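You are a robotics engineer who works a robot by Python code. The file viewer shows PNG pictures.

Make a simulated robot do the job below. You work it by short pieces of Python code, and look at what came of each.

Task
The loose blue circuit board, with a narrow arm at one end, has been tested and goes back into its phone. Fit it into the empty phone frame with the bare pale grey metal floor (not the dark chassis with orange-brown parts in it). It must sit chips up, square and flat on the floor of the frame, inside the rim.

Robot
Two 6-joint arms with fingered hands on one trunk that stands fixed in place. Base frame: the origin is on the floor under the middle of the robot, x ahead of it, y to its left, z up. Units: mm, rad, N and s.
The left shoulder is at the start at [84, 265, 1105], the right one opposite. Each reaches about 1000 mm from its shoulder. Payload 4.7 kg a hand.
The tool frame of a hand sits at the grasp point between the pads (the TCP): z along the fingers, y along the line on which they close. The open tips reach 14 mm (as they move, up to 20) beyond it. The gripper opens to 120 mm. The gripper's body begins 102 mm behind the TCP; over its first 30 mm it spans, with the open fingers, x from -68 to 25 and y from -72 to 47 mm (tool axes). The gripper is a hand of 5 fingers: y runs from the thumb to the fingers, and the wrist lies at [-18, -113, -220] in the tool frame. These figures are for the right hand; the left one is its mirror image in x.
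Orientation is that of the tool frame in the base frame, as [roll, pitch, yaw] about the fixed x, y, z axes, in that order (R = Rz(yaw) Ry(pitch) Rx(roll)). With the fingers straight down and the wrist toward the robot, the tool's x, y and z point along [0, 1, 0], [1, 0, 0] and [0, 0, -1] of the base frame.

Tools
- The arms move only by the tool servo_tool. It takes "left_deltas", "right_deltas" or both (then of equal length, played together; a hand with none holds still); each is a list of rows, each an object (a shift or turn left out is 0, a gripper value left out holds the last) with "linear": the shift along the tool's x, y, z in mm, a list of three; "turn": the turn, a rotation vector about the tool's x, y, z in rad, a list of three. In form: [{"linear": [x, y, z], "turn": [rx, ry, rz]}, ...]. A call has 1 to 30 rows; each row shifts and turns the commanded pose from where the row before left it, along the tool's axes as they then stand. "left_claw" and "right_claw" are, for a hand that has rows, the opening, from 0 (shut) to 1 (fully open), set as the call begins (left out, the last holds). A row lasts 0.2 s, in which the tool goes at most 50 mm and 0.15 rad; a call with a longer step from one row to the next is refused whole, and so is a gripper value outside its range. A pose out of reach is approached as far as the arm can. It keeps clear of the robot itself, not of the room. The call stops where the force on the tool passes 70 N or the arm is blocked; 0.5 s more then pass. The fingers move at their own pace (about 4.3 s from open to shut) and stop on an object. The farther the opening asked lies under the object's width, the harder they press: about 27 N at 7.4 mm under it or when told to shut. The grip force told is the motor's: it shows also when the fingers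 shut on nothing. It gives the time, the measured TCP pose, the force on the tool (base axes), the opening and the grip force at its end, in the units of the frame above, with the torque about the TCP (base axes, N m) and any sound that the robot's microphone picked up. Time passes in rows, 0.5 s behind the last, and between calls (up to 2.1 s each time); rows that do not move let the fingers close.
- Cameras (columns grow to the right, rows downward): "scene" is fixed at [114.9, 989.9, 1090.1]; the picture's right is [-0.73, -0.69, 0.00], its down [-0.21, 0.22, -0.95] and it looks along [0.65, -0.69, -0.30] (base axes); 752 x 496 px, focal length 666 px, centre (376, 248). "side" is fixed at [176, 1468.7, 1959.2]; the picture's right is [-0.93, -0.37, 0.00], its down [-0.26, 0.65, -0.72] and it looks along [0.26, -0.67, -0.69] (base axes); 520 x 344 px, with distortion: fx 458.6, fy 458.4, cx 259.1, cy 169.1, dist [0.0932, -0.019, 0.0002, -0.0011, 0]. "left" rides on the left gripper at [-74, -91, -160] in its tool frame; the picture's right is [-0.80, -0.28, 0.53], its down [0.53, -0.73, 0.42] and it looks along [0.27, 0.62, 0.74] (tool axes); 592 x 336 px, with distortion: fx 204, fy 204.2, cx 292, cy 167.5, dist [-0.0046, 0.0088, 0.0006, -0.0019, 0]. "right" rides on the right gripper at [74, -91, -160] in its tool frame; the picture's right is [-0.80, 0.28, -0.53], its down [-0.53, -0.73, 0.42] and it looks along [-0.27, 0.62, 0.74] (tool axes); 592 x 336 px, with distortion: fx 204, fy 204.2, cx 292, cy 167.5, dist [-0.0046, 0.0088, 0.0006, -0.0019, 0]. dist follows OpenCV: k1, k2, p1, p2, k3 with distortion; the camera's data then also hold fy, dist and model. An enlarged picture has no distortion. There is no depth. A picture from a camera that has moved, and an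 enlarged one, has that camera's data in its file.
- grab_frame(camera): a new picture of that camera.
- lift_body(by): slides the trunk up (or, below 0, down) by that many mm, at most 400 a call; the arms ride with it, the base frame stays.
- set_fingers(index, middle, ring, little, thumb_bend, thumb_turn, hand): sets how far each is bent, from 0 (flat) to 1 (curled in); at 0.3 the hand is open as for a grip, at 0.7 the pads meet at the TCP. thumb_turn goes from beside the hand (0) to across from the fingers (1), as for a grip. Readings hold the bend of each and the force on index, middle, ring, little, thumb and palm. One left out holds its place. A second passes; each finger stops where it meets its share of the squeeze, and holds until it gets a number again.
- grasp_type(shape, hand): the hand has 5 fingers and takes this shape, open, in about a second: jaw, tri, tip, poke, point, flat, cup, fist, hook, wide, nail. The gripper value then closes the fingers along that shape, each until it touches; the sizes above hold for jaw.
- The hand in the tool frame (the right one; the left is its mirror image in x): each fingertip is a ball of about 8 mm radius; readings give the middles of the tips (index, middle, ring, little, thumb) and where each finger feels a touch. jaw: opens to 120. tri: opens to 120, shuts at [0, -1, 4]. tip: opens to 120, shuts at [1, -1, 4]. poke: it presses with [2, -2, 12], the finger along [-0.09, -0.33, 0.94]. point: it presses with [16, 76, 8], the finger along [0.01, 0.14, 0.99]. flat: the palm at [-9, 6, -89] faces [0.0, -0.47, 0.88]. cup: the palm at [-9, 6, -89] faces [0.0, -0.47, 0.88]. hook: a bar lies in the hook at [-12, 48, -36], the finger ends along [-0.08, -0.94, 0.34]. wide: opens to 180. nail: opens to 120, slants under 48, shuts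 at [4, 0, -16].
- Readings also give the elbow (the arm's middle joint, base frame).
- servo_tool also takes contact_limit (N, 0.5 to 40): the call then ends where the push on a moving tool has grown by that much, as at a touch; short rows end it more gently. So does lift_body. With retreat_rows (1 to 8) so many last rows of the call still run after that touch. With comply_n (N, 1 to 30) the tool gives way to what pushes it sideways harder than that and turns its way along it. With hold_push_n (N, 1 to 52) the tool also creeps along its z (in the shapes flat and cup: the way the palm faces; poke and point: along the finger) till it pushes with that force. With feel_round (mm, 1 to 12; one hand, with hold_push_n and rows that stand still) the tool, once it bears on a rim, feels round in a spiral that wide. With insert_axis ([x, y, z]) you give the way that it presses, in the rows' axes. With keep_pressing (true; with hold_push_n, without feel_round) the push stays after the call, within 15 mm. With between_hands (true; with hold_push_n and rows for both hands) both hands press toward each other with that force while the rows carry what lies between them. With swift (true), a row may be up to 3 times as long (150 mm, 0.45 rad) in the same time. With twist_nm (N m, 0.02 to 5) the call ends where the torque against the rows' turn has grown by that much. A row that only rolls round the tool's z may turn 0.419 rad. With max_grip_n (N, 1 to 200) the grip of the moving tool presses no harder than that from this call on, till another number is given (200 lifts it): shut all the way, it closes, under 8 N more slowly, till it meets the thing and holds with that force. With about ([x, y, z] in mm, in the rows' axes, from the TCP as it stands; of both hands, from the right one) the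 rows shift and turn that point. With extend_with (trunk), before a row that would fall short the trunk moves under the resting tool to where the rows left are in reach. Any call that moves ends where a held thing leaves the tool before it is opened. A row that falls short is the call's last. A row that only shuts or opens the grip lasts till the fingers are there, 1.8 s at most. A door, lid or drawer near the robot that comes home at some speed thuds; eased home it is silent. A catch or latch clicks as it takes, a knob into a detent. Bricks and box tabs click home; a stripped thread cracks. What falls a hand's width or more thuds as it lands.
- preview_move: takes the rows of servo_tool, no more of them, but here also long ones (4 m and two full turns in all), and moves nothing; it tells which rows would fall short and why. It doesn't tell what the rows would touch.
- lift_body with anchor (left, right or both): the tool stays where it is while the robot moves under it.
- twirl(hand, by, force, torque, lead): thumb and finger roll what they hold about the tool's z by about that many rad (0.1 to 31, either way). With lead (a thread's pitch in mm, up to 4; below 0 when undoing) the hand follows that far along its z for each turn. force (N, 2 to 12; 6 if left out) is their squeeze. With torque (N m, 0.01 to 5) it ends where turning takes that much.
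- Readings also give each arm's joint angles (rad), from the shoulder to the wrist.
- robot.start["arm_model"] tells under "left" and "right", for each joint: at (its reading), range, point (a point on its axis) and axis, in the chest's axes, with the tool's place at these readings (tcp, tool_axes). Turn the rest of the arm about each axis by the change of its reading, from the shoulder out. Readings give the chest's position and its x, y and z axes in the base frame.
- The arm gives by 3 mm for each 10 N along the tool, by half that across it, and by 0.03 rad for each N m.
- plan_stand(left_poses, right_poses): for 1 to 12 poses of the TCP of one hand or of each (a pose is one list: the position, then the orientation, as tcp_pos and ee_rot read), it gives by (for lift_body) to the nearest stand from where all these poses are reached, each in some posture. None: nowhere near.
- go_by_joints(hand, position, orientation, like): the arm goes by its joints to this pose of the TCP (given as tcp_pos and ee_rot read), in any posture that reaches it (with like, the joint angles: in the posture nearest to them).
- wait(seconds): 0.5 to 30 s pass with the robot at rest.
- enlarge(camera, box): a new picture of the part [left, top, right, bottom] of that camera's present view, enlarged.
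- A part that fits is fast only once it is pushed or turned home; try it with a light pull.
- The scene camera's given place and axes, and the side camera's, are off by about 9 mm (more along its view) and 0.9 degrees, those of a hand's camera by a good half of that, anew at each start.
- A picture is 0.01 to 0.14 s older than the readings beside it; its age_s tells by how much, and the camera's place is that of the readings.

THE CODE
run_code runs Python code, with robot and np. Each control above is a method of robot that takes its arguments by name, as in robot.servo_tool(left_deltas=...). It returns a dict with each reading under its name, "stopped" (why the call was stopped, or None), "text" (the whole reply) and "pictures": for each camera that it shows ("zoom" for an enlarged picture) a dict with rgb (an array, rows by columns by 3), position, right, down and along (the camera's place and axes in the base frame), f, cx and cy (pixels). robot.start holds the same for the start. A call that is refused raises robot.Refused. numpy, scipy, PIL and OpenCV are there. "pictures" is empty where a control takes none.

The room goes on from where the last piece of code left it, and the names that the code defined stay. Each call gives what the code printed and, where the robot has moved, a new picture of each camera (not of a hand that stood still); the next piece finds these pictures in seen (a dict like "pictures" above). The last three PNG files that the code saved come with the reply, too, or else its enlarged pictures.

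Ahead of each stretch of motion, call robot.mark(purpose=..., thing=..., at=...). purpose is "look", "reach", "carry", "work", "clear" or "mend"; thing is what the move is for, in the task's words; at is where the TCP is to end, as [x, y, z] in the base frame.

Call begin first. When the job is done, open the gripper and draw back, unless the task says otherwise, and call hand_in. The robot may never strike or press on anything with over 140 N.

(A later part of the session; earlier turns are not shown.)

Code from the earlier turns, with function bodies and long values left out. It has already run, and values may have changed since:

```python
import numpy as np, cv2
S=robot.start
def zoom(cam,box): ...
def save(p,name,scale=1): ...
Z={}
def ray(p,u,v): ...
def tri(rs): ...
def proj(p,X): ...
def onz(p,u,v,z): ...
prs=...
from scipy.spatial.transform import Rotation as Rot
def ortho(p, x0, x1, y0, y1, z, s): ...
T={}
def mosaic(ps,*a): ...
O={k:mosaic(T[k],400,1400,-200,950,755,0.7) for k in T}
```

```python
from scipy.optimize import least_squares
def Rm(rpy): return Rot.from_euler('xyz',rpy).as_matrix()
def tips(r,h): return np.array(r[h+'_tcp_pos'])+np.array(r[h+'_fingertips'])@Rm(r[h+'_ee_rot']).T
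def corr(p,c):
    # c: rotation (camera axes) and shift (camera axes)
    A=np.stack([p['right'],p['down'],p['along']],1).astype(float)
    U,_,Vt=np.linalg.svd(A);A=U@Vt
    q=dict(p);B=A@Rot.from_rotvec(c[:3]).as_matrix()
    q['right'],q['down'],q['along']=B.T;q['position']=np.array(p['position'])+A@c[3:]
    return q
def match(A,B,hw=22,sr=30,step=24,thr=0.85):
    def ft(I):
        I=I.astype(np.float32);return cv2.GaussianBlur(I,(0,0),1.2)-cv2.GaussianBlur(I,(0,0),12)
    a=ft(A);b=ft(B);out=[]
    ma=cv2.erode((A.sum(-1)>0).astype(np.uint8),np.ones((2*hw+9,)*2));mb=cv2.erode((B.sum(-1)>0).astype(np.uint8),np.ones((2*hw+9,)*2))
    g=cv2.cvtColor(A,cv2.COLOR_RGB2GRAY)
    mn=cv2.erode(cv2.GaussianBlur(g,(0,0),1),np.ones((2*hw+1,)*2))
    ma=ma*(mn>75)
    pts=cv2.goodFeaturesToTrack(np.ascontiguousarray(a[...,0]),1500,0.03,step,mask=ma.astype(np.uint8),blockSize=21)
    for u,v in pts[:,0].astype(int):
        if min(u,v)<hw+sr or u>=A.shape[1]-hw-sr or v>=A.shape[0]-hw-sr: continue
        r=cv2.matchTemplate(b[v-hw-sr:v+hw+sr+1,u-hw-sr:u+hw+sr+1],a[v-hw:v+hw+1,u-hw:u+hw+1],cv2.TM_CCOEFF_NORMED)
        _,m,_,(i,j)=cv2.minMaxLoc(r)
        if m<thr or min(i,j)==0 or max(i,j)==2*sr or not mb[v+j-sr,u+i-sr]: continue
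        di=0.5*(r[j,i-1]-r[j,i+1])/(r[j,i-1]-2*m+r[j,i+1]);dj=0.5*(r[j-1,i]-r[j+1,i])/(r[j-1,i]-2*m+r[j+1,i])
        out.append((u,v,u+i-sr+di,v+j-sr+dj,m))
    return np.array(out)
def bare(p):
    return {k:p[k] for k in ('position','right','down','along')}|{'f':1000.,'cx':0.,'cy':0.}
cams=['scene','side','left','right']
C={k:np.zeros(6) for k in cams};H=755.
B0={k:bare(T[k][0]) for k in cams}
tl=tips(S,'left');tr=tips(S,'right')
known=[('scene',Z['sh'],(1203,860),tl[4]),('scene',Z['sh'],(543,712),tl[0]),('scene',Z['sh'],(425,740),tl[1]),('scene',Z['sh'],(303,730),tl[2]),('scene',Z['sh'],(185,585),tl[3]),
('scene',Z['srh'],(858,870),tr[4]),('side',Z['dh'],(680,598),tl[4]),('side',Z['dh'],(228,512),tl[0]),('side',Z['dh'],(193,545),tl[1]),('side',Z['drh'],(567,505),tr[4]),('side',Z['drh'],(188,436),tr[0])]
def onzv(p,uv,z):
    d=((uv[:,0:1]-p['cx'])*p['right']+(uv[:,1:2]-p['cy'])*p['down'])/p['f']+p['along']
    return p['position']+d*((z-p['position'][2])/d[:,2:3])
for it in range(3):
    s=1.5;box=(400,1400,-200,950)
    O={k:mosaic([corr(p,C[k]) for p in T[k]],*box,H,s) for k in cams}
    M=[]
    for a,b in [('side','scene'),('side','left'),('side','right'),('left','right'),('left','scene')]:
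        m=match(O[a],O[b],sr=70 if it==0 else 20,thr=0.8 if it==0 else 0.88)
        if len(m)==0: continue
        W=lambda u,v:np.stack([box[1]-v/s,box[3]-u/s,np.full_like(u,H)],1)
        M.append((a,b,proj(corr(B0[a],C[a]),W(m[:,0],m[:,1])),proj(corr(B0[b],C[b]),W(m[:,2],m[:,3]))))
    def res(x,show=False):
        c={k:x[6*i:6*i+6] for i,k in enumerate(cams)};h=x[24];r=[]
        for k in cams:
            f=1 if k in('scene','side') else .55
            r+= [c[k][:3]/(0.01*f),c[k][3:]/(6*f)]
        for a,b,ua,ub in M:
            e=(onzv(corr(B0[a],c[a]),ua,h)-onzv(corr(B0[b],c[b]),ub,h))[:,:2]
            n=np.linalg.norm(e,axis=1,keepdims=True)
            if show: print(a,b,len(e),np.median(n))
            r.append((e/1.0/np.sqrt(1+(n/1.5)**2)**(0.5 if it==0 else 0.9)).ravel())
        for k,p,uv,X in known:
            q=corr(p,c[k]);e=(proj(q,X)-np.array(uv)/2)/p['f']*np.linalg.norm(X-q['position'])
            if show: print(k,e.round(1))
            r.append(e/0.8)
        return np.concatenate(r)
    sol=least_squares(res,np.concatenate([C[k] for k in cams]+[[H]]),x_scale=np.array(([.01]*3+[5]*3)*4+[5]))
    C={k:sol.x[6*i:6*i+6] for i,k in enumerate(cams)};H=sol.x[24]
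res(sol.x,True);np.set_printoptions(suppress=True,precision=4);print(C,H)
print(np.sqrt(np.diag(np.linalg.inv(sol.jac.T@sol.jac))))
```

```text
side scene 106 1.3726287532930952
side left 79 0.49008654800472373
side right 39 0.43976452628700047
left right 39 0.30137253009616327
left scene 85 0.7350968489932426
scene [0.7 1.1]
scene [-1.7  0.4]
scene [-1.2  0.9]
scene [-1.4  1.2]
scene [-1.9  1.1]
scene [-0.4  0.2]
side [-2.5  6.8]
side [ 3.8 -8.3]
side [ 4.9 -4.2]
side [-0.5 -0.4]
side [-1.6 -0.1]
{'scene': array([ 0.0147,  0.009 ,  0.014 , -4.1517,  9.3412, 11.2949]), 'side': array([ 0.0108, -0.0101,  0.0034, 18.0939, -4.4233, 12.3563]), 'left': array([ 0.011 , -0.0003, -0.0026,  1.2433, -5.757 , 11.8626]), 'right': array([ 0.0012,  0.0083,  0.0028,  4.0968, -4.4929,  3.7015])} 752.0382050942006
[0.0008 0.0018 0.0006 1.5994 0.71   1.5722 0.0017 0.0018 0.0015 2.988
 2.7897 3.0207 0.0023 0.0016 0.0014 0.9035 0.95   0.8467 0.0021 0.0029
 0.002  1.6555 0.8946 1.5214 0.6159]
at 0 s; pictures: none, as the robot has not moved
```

```python
def overlay(p,pts,scale=2,rad=8,col=(255,0,0),im=None):
    if im is None: im=cv2.resize(np.asarray(p['rgb']).astype(np.uint8),None,fx=scale,fy=scale,interpolation=cv2.INTER_CUBIC)
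    for X in pts:
        uv=proj(p,X)*scale;r=rad*p['f']*scale/((X-p['position'])@p['along'])
        cv2.circle(im,(int(uv[0]),int(uv[1])),int(r),col,1,cv2.LINE_AA);cv2.circle(im,(int(uv[0]),int(uv[1])),2,col,-1)
    return im
save(np.vstack([overlay(corr(Z['dh'],C['side']),tl),overlay(corr(Z['drh'],C['side']),tr)]),'a.png')
im=O['side'].copy()
for (a,b,ua,ub),col in zip(M,[(255,0,0),(0,0,255),(0,255,0),(255,255,0),(255,0,255)]):
    A=onzv(corr(B0[a],C[a]),ua,H);Bb=onzv(corr(B0[b],C[b]),ub,H)
    for p,q in zip(A,Bb):
        q=p+(q-p)*8
        f=lambda X:(int((box[3]-X[1])*s),int((box[1]-X[0])*s))
        cv2.line(im,f(p),f(q),col,2);cv2.circle(im,f(p),3,col,-1)
save(im,'b.png')
```

```text
at 0 s; pictures: a.png, b.png
```

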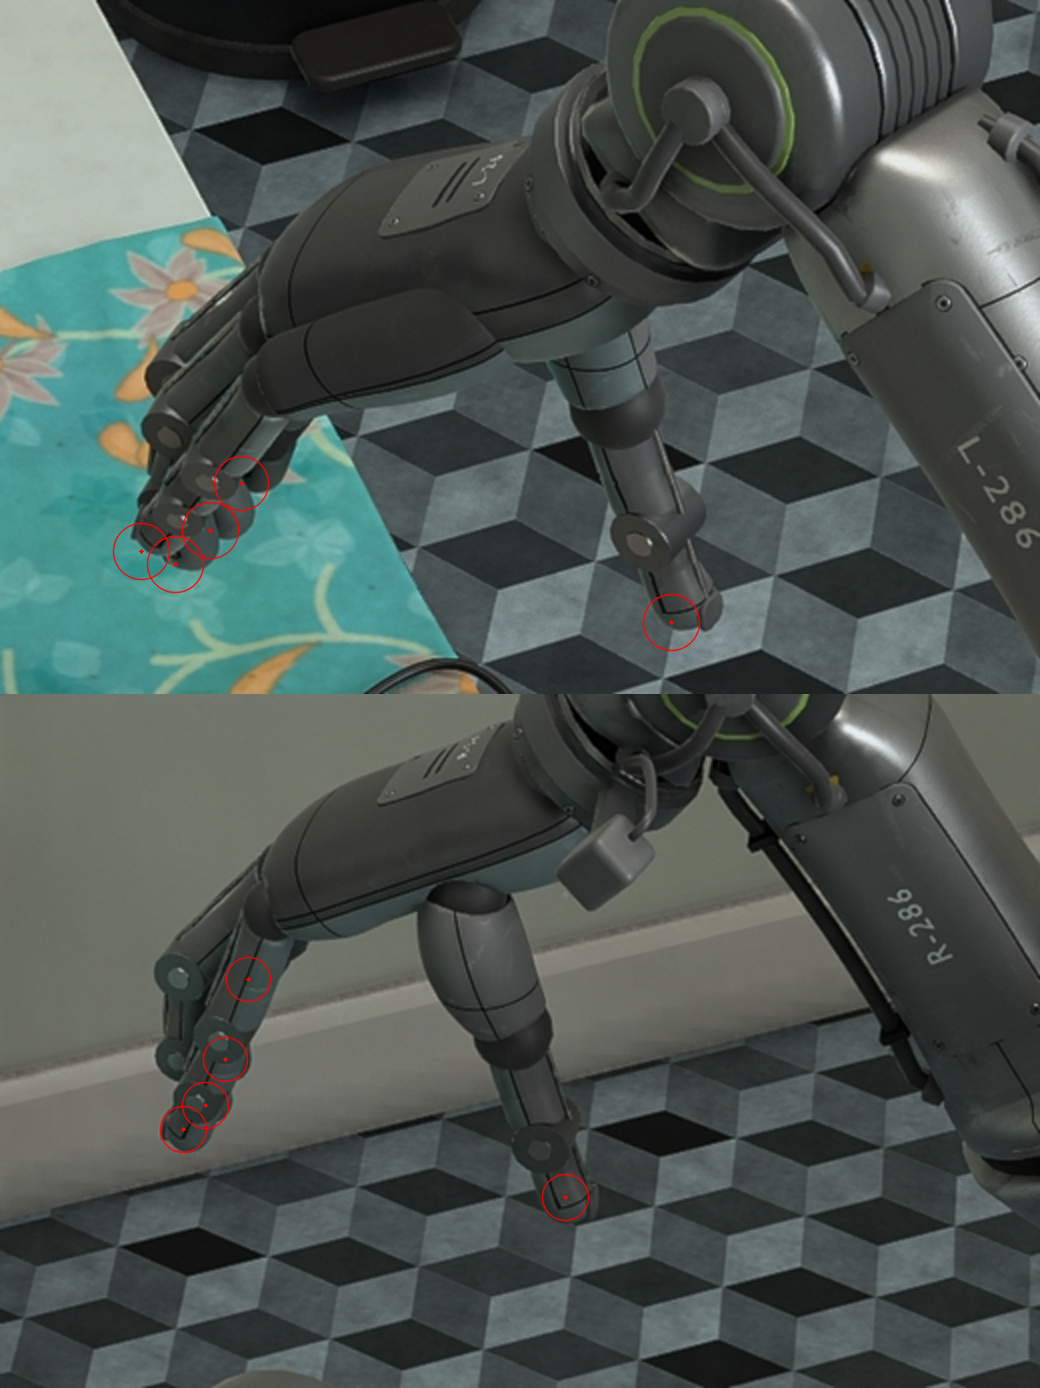

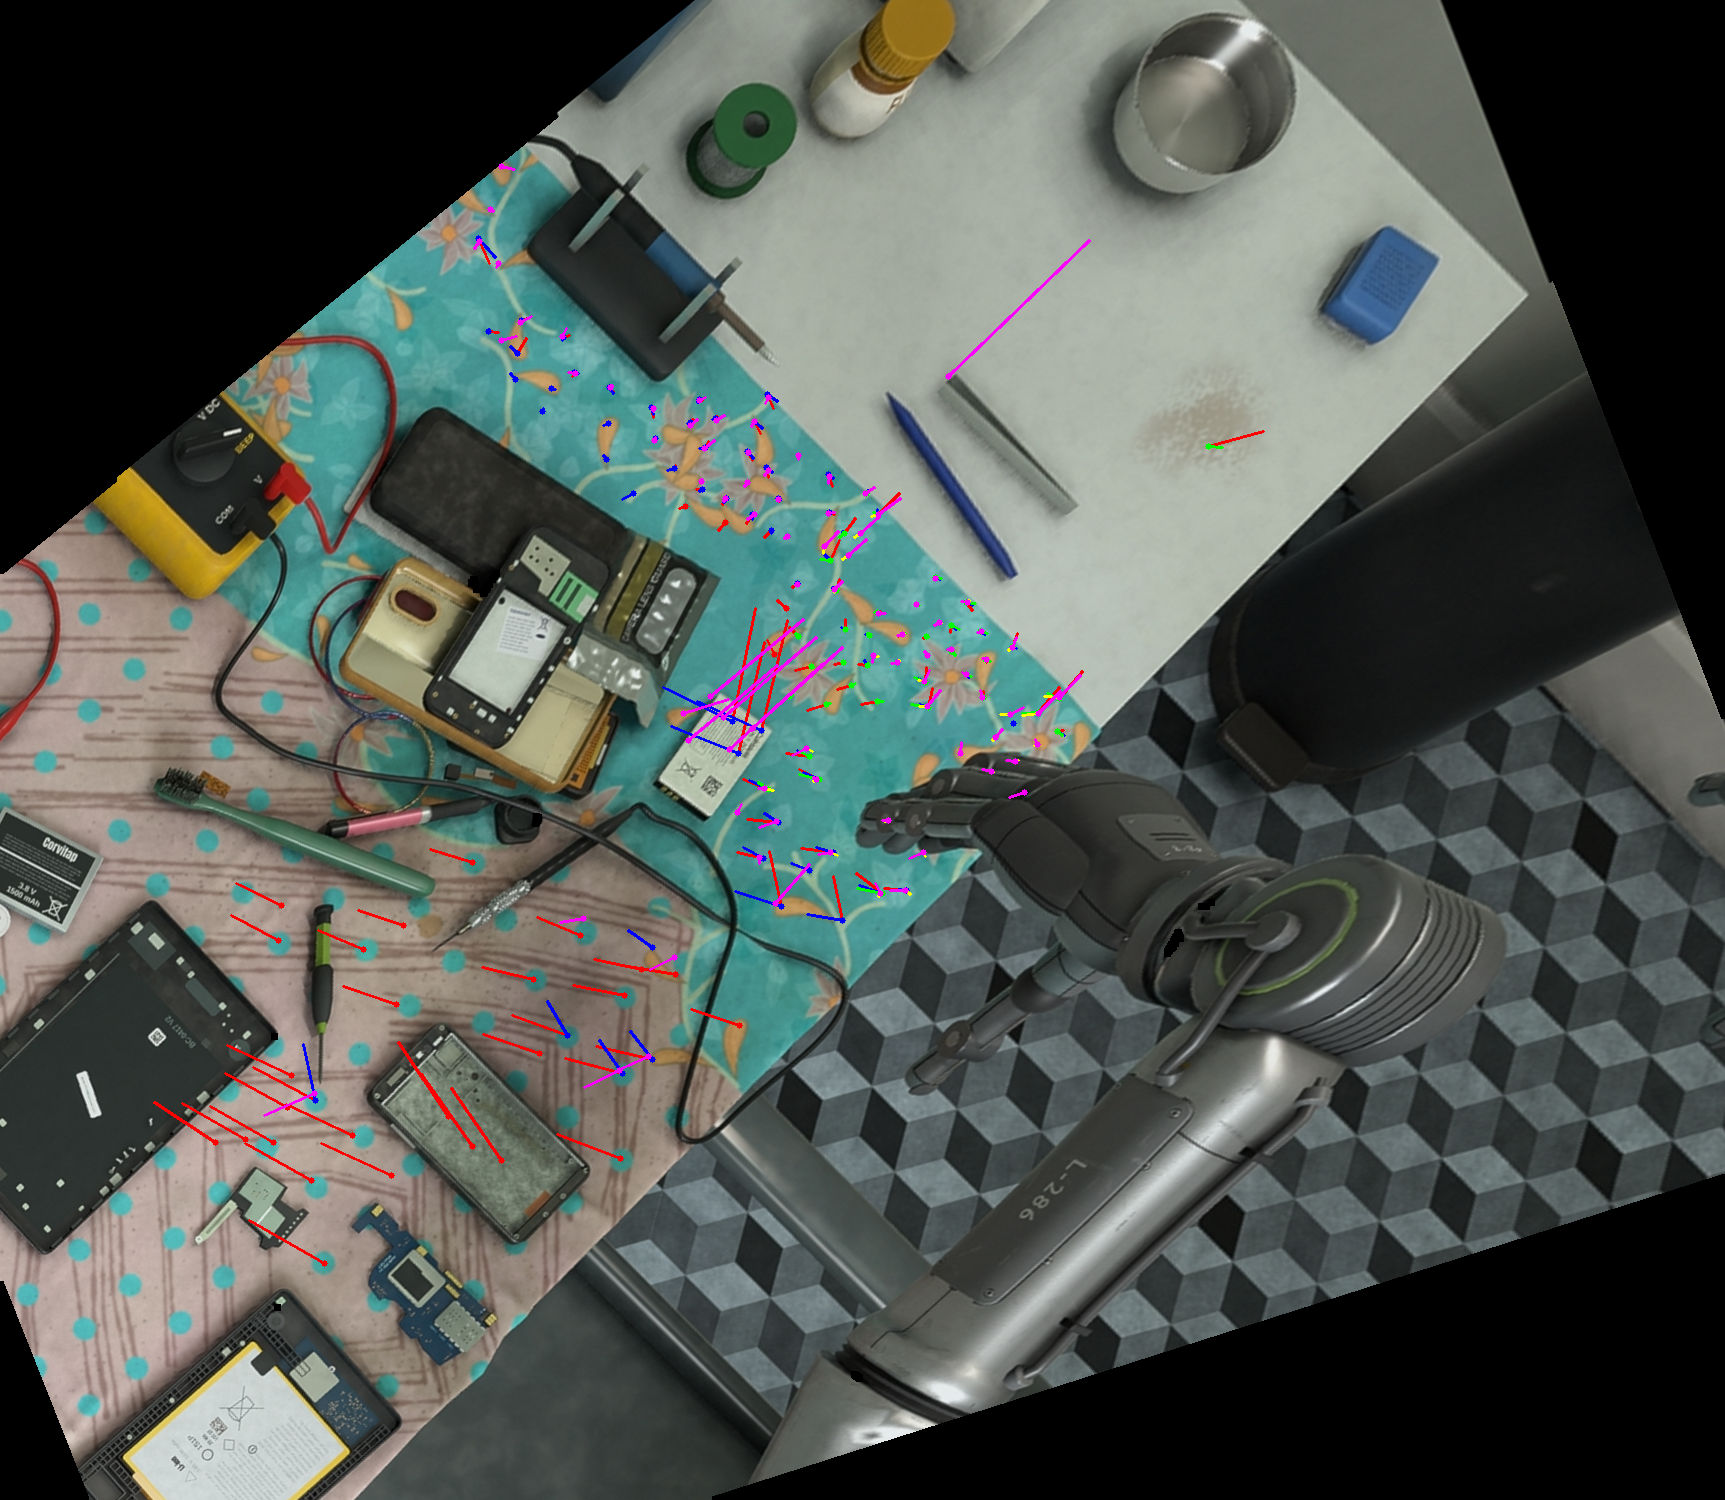

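```python
known[7]=('side',Z['dh'],(228,512),tl[1]);known[8]=('side',Z['dh'],(193,545),tl[2])
for it in range(3):
    O={k:mosaic([corr(p,C[k]) for p in T[k]],*box,H,s) for k in cams}
    M=[]
    for a,b in [('side','scene'),('side','left'),('side','right'),('left','right'),('left','scene')]:
        m=match(O[a],O[b],hw=16,sr=20,thr=0.88)
        W=lambda u,v:np.stack([box[1]-v/s,box[3]-u/s,np.full_like(u,H)],1)
        M.append((a,b,proj(corr(B0[a],C[a]),W(m[:,0],m[:,1])),proj(corr(B0[b],C[b]),W(m[:,2],m[:,3]))))
    sol=least_squares(res,np.concatenate([C[k] for k in cams]+[[H]]),x_scale=np.array(([.01]*3+[5]*3)*4+[5]))
    C={k:sol.x[6*i:6*i+6] for i,k in enumerate(cams)};H=sol.x[24]
res(sol.x,True);print(C,H)
print(np.sqrt(np.diag(np.linalg.inv(sol.jac.T@sol.jac))))
def tri2(ka,a,kb,b):
    X,e=tri([ray(corr(Z[ka],C['scene']),a[0]/2,a[1]/2),ray(corr(Z[kb],C['side']),b[0]/2,b[1]/2)]);return X.round(1),round(e[0],2)
for n,a,b in [('dot',(200,180),(97,191)),('dot',(1082,912),(803,512)),('hook',(45,520),(203,432)),('corner',(1298,648),(804,338)),('notch',(820,659),(606,406)),('gold arm',(146,387),(189,341)),('gold end',(1349,333),(718,145)),('shield',(521,528),(427,376)),('shield',(844,421),(527,267)),('sim',(1237,480),(722,252)),('sim',(1334,420),(745,202))]:
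    print(n,tri2('sb',a,'db',b))
for n,a,b in [('screw',(232,344),(120,333)),('screw',(92,612),(231,579)),('screw',(1336,581),(898,353)),('screw',(1398,310),(785,111)),('dot',(453,287),(171,222)),('dot',(178,772),(342,661)),('dot',(1238,123),(802,17)),('hole',(565,381),(325,297)),('hole',(659,417),(406,315)),('hole',(1143,369),(656,194)),('post',(1299,321),(734,137)),('orange',(1303,445),(792,233)),('orange',(1288,531),(829,308)),('rib',(581,435),(377,346)),('rib',(525,540),(419,439)),('post2',(1242,585),(848,371))]:
    print(n,tri2('sf',a,'df',b))
```

```text
side scene 128 0.5022504286429335
side left 96 0.38135200345022785
side right 46 0.6189233947928485
left right 47 0.3195465473592576
left scene 103 0.7330343590187285
scene [-0.3  0.6]
scene [-0.3 -0.4]
scene [0.4 0.1]
scene [0.3 0.4]
scene [0.  0.7]
scene [-0.4 -0.3]
side [0.9 1.3]
side [-0.6 -0.6]
side [-0.2 -0.5]
side [-0.4 -0.5]
side [-0.2 -0.7]
{'scene': array([ 0.0106, -0.0006,  0.0112,  4.2024,  7.6737, -0.2875]), 'side': array([ 0.0147, -0.0001, -0.0019,  0.4701,  6.5249, -5.5981]), 'left': array([ 0.0016, -0.0052, -0.0056, -0.4724, -4.3012,  9.244 ]), 'right': array([ 0.0049,  0.0009, -0.0012,  4.1345, -4.6991,  4.2007])} 749.8246936164162
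[0.0006 0.0015 0.0005 1.3522 0.5523 1.4651 0.0015 0.0013 0.0012 2.3146
 2.4106 2.8026 0.0015 0.0014 0.0011 0.6904 0.7531 0.6002 0.0018 0.0022
 0.0017 1.5184 0.8009 1.2111 0.5659]
dot (array([622.9, 683.5, 749.7]), np.float64(0.25))
dot (array([474.2, 701.6, 751.4]), np.float64(0.06))
hook (array([581.4, 726.2, 751.6]), np.float64(0.15))
corner (array([487.9, 666.7, 751.6]), np.float64(0.09))
notch (array([515.7, 694.2, 751.8]), np.float64(0.28))
gold arm (array([591.8, 709.4, 752.4]), np.float64(0.07))
gold end (array([518.3, 633.3, 753.4]), np.float64(0.07))
shield (array([548.1, 700.8, 753.1]), np.float64(0.08))
shield (array([540.6, 672.1, 753.2]), np.float64(0.18))
sim (array([508.6, 655.2, 753. ]), np.float64(0.05))
sim (array([508.8, 643.7, 753.5]), np.float64(0.11))
screw (array([711.6, 669. , 756.7]), np.float64(0.19))
screw (array([666.1, 712.7, 757.2]), np.float64(0.08))
screw (array([572.5, 619. , 757.1]), np.float64(0.2))
screw (array([616.4, 572.6, 757. ]), np.float64(0.2))
dot (array([718.2, 636.2, 749.6]), np.float64(0.01))
dot (array([641.8, 717.3, 749.8]), np.float64(0.29))
dot (array([610.1, 589.6, 795. ]), np.float64(9.41))
hole (array([680.9, 644.4, 753.1]), np.float64(0.21))
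hole (array([664.4, 642.7, 753.5]), np.float64(0.1))
hole (array([632.4, 598. , 753.5]), np.float64(0.06))
post (array([622.9, 582.2, 757. ]), np.float64(0.17))
orange (array([604.1, 597.4, 753.6]), np.float64(0.24))
orange (array([590.2, 611.2, 753.4]), np.float64(0.14))
rib (array([665.9, 652.1, 754.4]), np.float64(0.11))
rib (array([648.6, 670.1, 755.2]), np.float64(0.64))
post2 (array([579.6, 626.2, 756.8]), np.float64(0.12))
at 0 s; pictures: none, as the robot has not moved
```

```python
def axes(ang): return np.array([np.cos(ang),np.sin(ang),0]),np.array([-np.sin(ang),np.cos(ang),0])
def local(p,c,ang,z,L=90,Wd=48,s=8,grid=True):
    # a along ang (picture right), b to its left (picture up)
    ea,eb=axes(ang)
    A,B=np.meshgrid(np.arange(-L,L,1/s),np.arange(Wd,-Wd,-1/s))
    P=np.array([c[0],c[1],z])+A[...,None]*ea+B[...,None]*eb
    uv=proj(p,P).astype(np.float32)-0.5
    im=cv2.remap(np.asarray(p['rgb']).astype(np.uint8),uv[...,0],uv[...,1],cv2.INTER_CUBIC)
    if grid:
        for a in range(-int(L/10)*10,L,10):
            for b in range(-int(Wd/10)*10,Wd,10):
                cv2.drawMarker(im,(int((a+L)*s),int((Wd-b)*s)),(255,255,0) if (a or b) else (255,0,0),cv2.MARKER_CROSS,7,1)
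            cv2.putText(im,str(a),(int((a+L)*s)-10,12),0,0.45,(255,255,255),1)
        for b in range(-int(Wd/10)*10,Wd,10): cv2.putText(im,str(b),(2,int((Wd-b)*s)+4),0,0.45,(255,255,255),1)
    return im
Fc=np.array([641.6,643.3]);Fa=np.radians(45.2)
Bc=np.array([543,682]);Ba=np.radians(45.2)
save(np.vstack([local(corr(Z['df'],C['side']),Fc,Fa,753.4),local(corr(Z['sf'],C['scene']),Fc,Fa,753.4)]),'a.png')
save(np.vstack([local(corr(Z['db'],C['side']),Bc,Ba,751.6),local(corr(Z['sb'],C['scene']),Bc,Ba,751.6)]),'b.png')
save(np.vstack([local(corr(Z['df'],C['side']),Fc,Fa,757.5),local(corr(Z['sf'],C['scene']),Fc,Fa,757.5)]),'c.png')
```

```text
at 0 s; pictures: a.png, b.png, c.png
```

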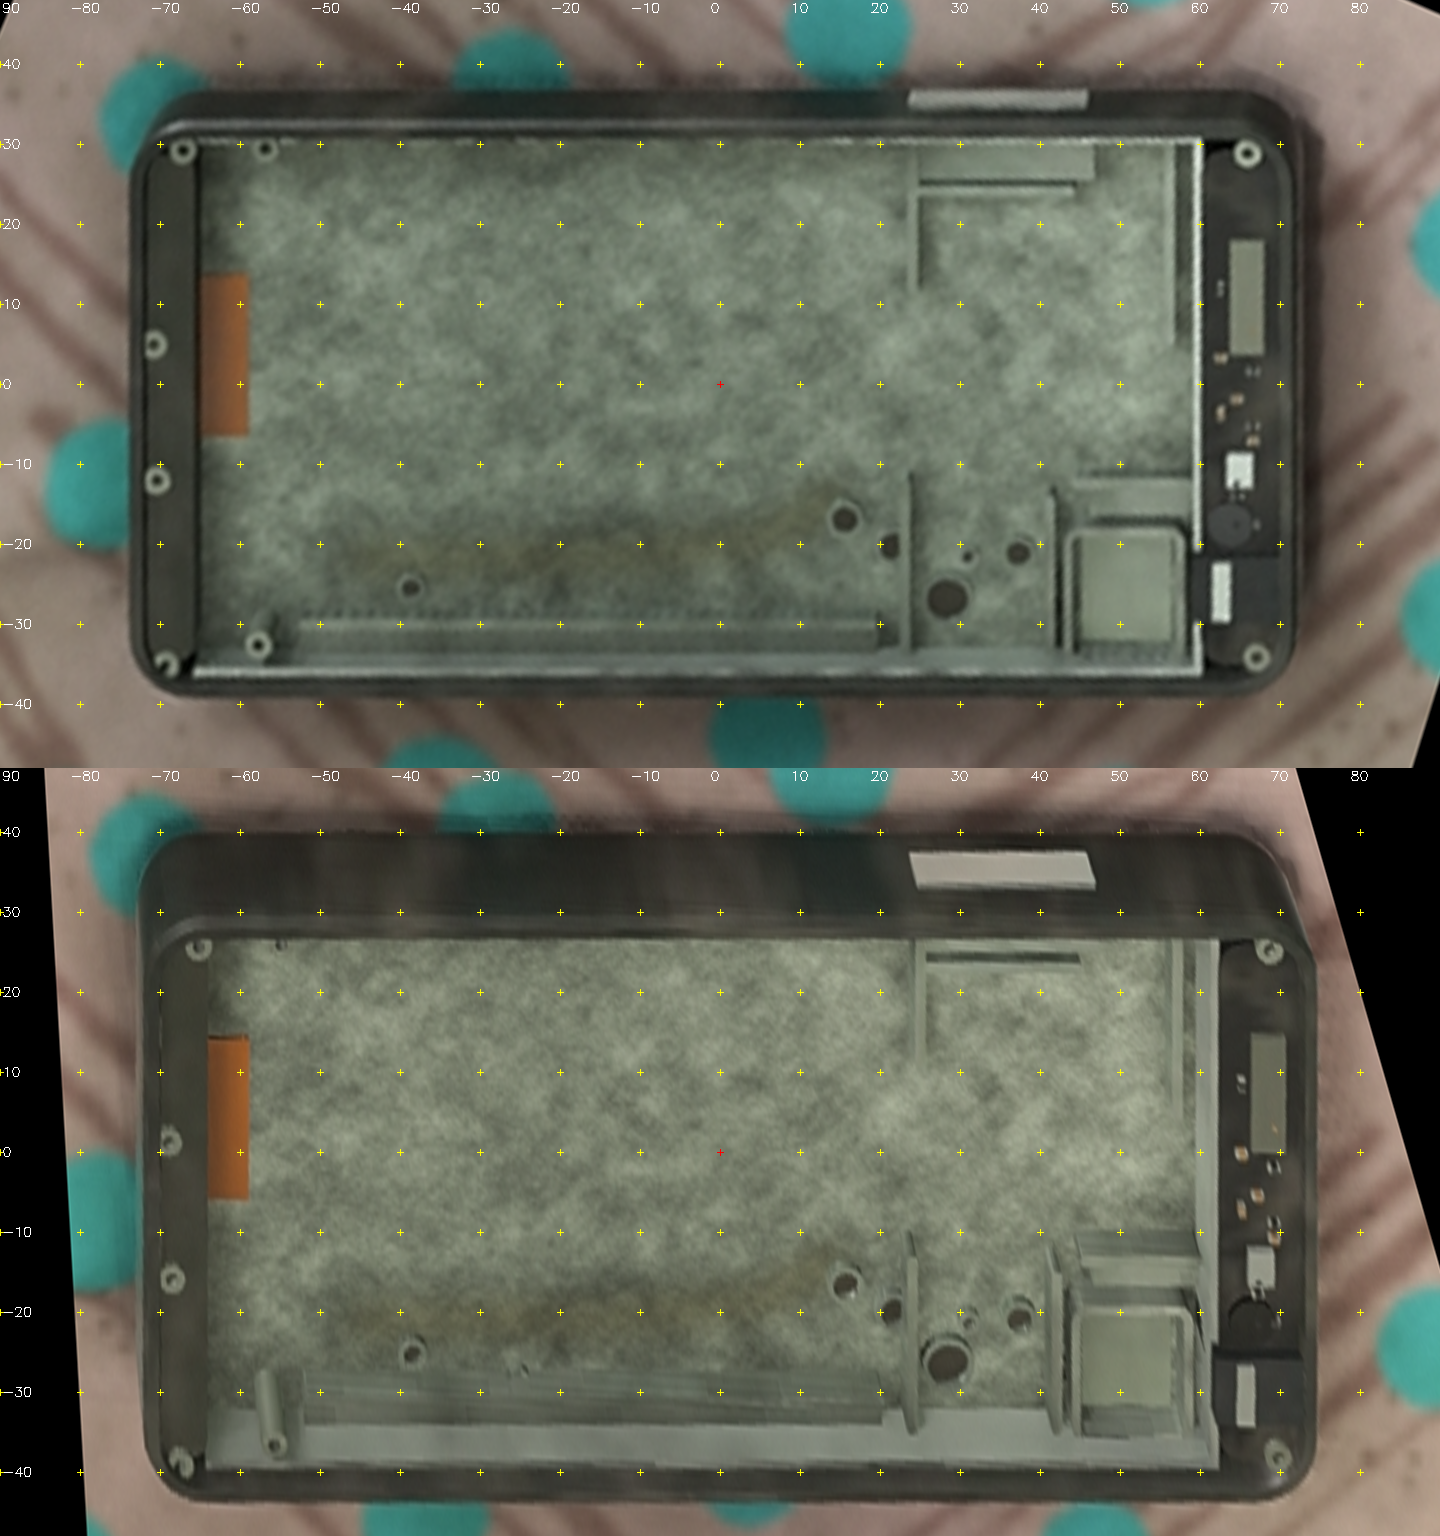

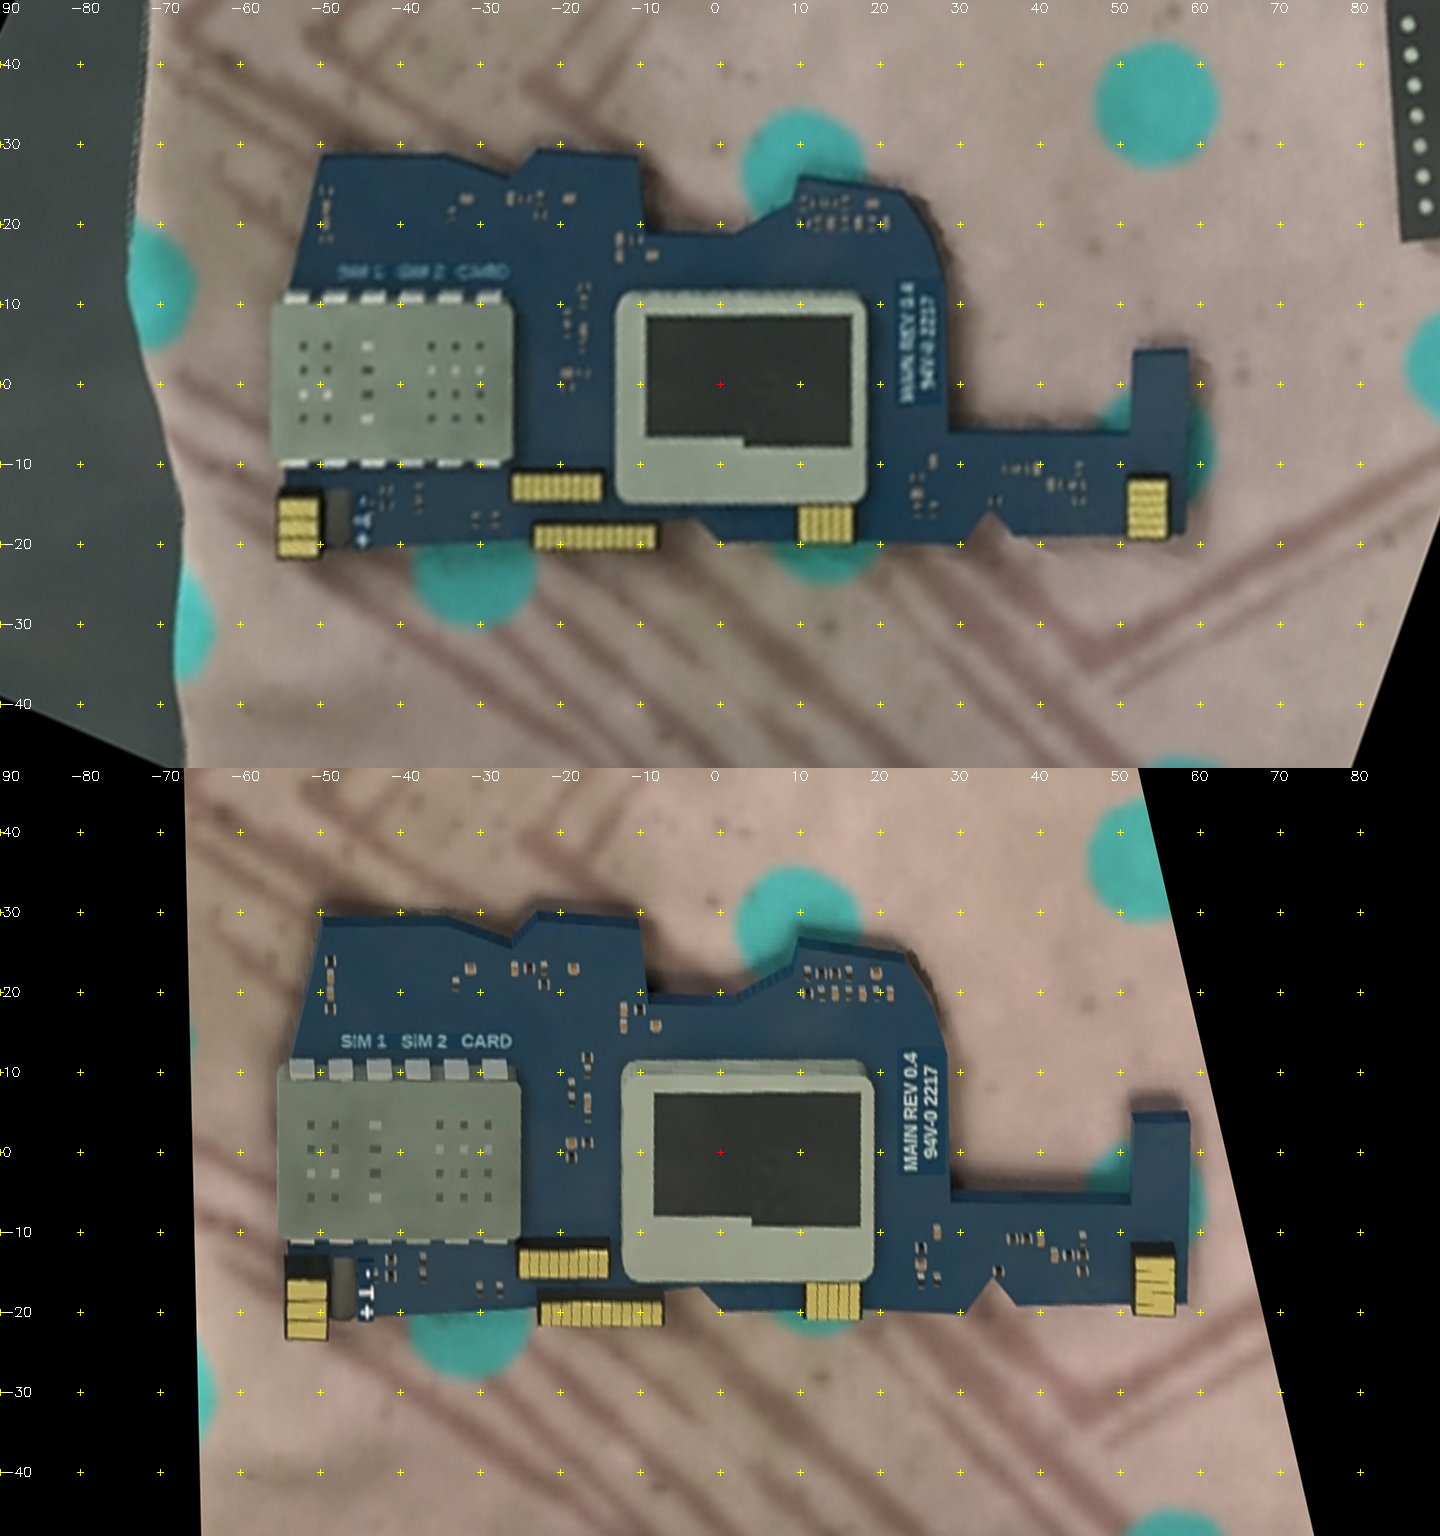

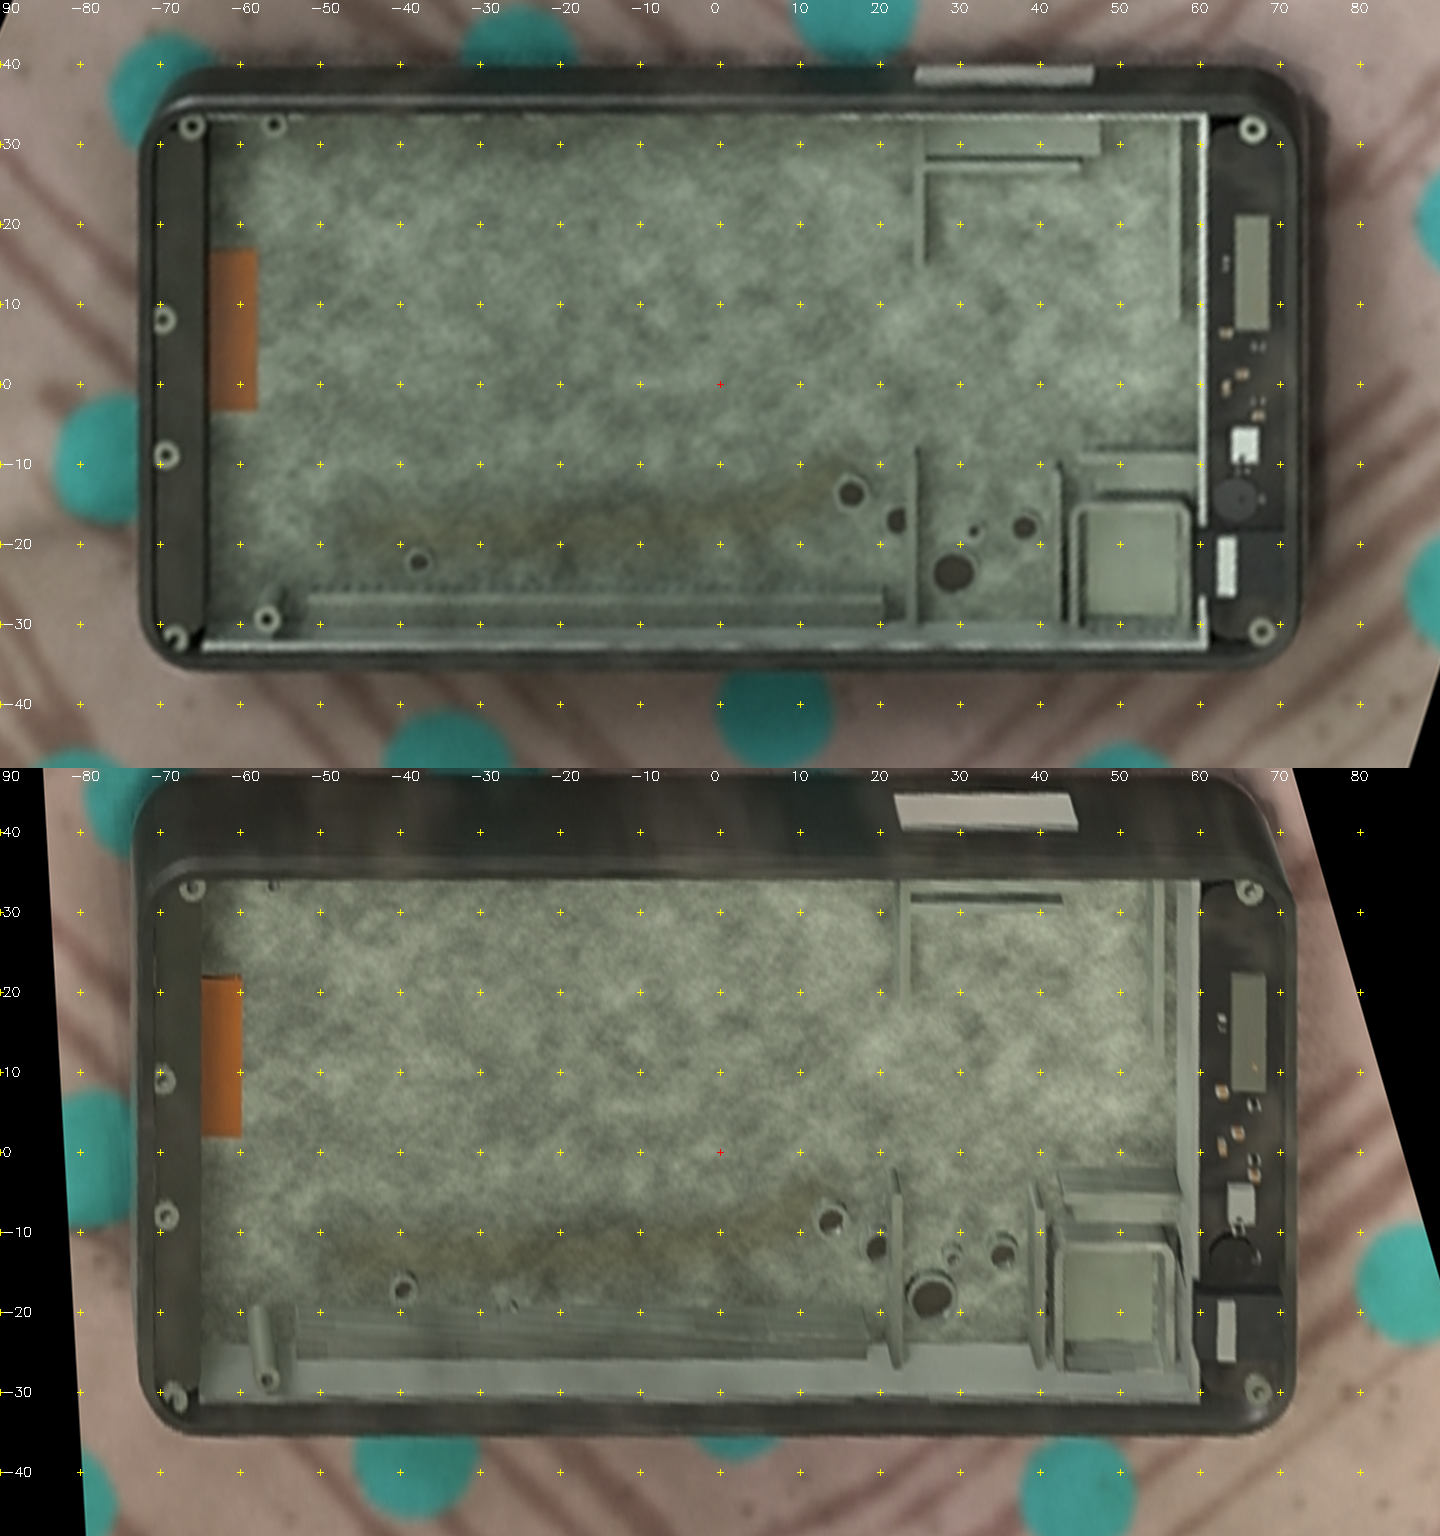

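```python
AM=S['arm_model']['left']
def fk(q,r):
    R=np.eye(3);t=np.zeros(3);P=[]
    for i in range(7):
        p=np.array(AM['point'][i]);a=np.array(AM['axis'][i]);P.append(R@p+t)
        Ri=Rot.from_rotvec(a*(q[i]-AM['at'][i])).as_matrix()
        t=t+R@(p-Ri@p);R=R@Ri
    Cx=np.array(r['chest axes']).T;c=np.array(r['chest position'])
    return c+Cx@(R@np.array(AM['tcp'])+t),Cx@R@np.array(AM['tool_axes']).T,np.array([c+Cx@p for p in P])
def ik(p,R,r,q0=None):
    q0=np.array(r['left_joint angles']) if q0 is None else q0
    def f(q):
        a,B,_=fk(q,r);return np.r_[a-p,300*Rot.from_matrix(B@R.T).as_rotvec(),q[2]]
    o=least_squares(f,q0);return o.x,o.cost
def Rdown(ang):
    ea,eb=axes(ang);return np.stack([ea,-eb,[0,0,-1]],1)
print(fk(S['left_joint angles'],S))
for P in ([539,679,755],[634,635,760]):
    q,c=ik(np.array(P),Rdown(Ba),S);print(q,c);print(fk(q,S)[2].round())
def rows_to(p0,R0,poses):
    out=[]
    for p,R in poses:
        out.append({'linear':(R0.T@(np.array(p)-p0)).tolist(),'turn':Rot.from_matrix(R0.T@R).as_rotvec().tolist()});p0=np.array(p);R0=R
    return out
p0=np.array(S['left_tcp_pos']);R0=Rm(S['left_ee_rot'])
print(robot.preview_move(left_deltas=rows_to(p0,R0,[([539,679,800],Rdown(Ba)),([539,679,745],Rdown(Ba)),([634,635,750],Rdown(Ba))]))['text'])
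Z['dc']=zoom('side',[240,120,440,320]);Z['sc']=robot.grab_frame(camera='scene')['pictures']['scene']
save(Z['dc'],'a.png',2.5);save(Z['sc'],'b.png',2)
```

```text
(array([679.0996, 493.3791, 923.1694]), array([[ 0.0007,  1.    ,  0.0034],
       [ 1.    , -0.0007,  0.0003],
       [ 0.0004,  0.0034, -1.    ]]), array([[  70.1051,  192.4027, 1099.6302],
       [  83.733 ,  266.6131, 1104.0868],
       [ 146.134 ,  364.5426, 1050.0413],
       [ 317.0495,  587.2895,  942.7756],
       [ 409.7951,  578.9197,  999.7994],
       [ 564.8949,  511.1713, 1143.1221],
       [ 598.0991,  511.1883, 1099.3715]]))
[ 0.2137  1.2093 -0.      1.2411  1.7317 -1.3233 -1.076 ] 9.335898212679577e-27
[[  70.  192. 1100.]
 [  75.  268. 1100.]
 [  92.  387. 1057.]
 [ 162.  663.  961.]
 [ 257.  718.  957.]
 [ 471.  772.  975.]
 [ 494.  748.  931.]]
[ 0.4975  1.0276  0.      1.0873  1.4752 -1.4406 -1.03  ] 1.5303608049784105e-22
[[  70.  192. 1100.]
 [  81.  267. 1102.]
 [ 126.  373. 1047.]
 [ 261.  617.  933.]
 [ 357.  670.  935.]
 [ 566.  728.  980.]
 [ 589.  704.  936.]]
every row is in reach
left fingertips at the last pose, as now bent (base frame): [[677.0, 582.0, 748.0], [691.0, 596.0, 747.0], [706.0, 610.0, 752.0], [717.0, 624.0, 774.0], [584.0, 683.0, 749.0]]
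at 0 s; pictures: scene, side, a.png, b.png
```

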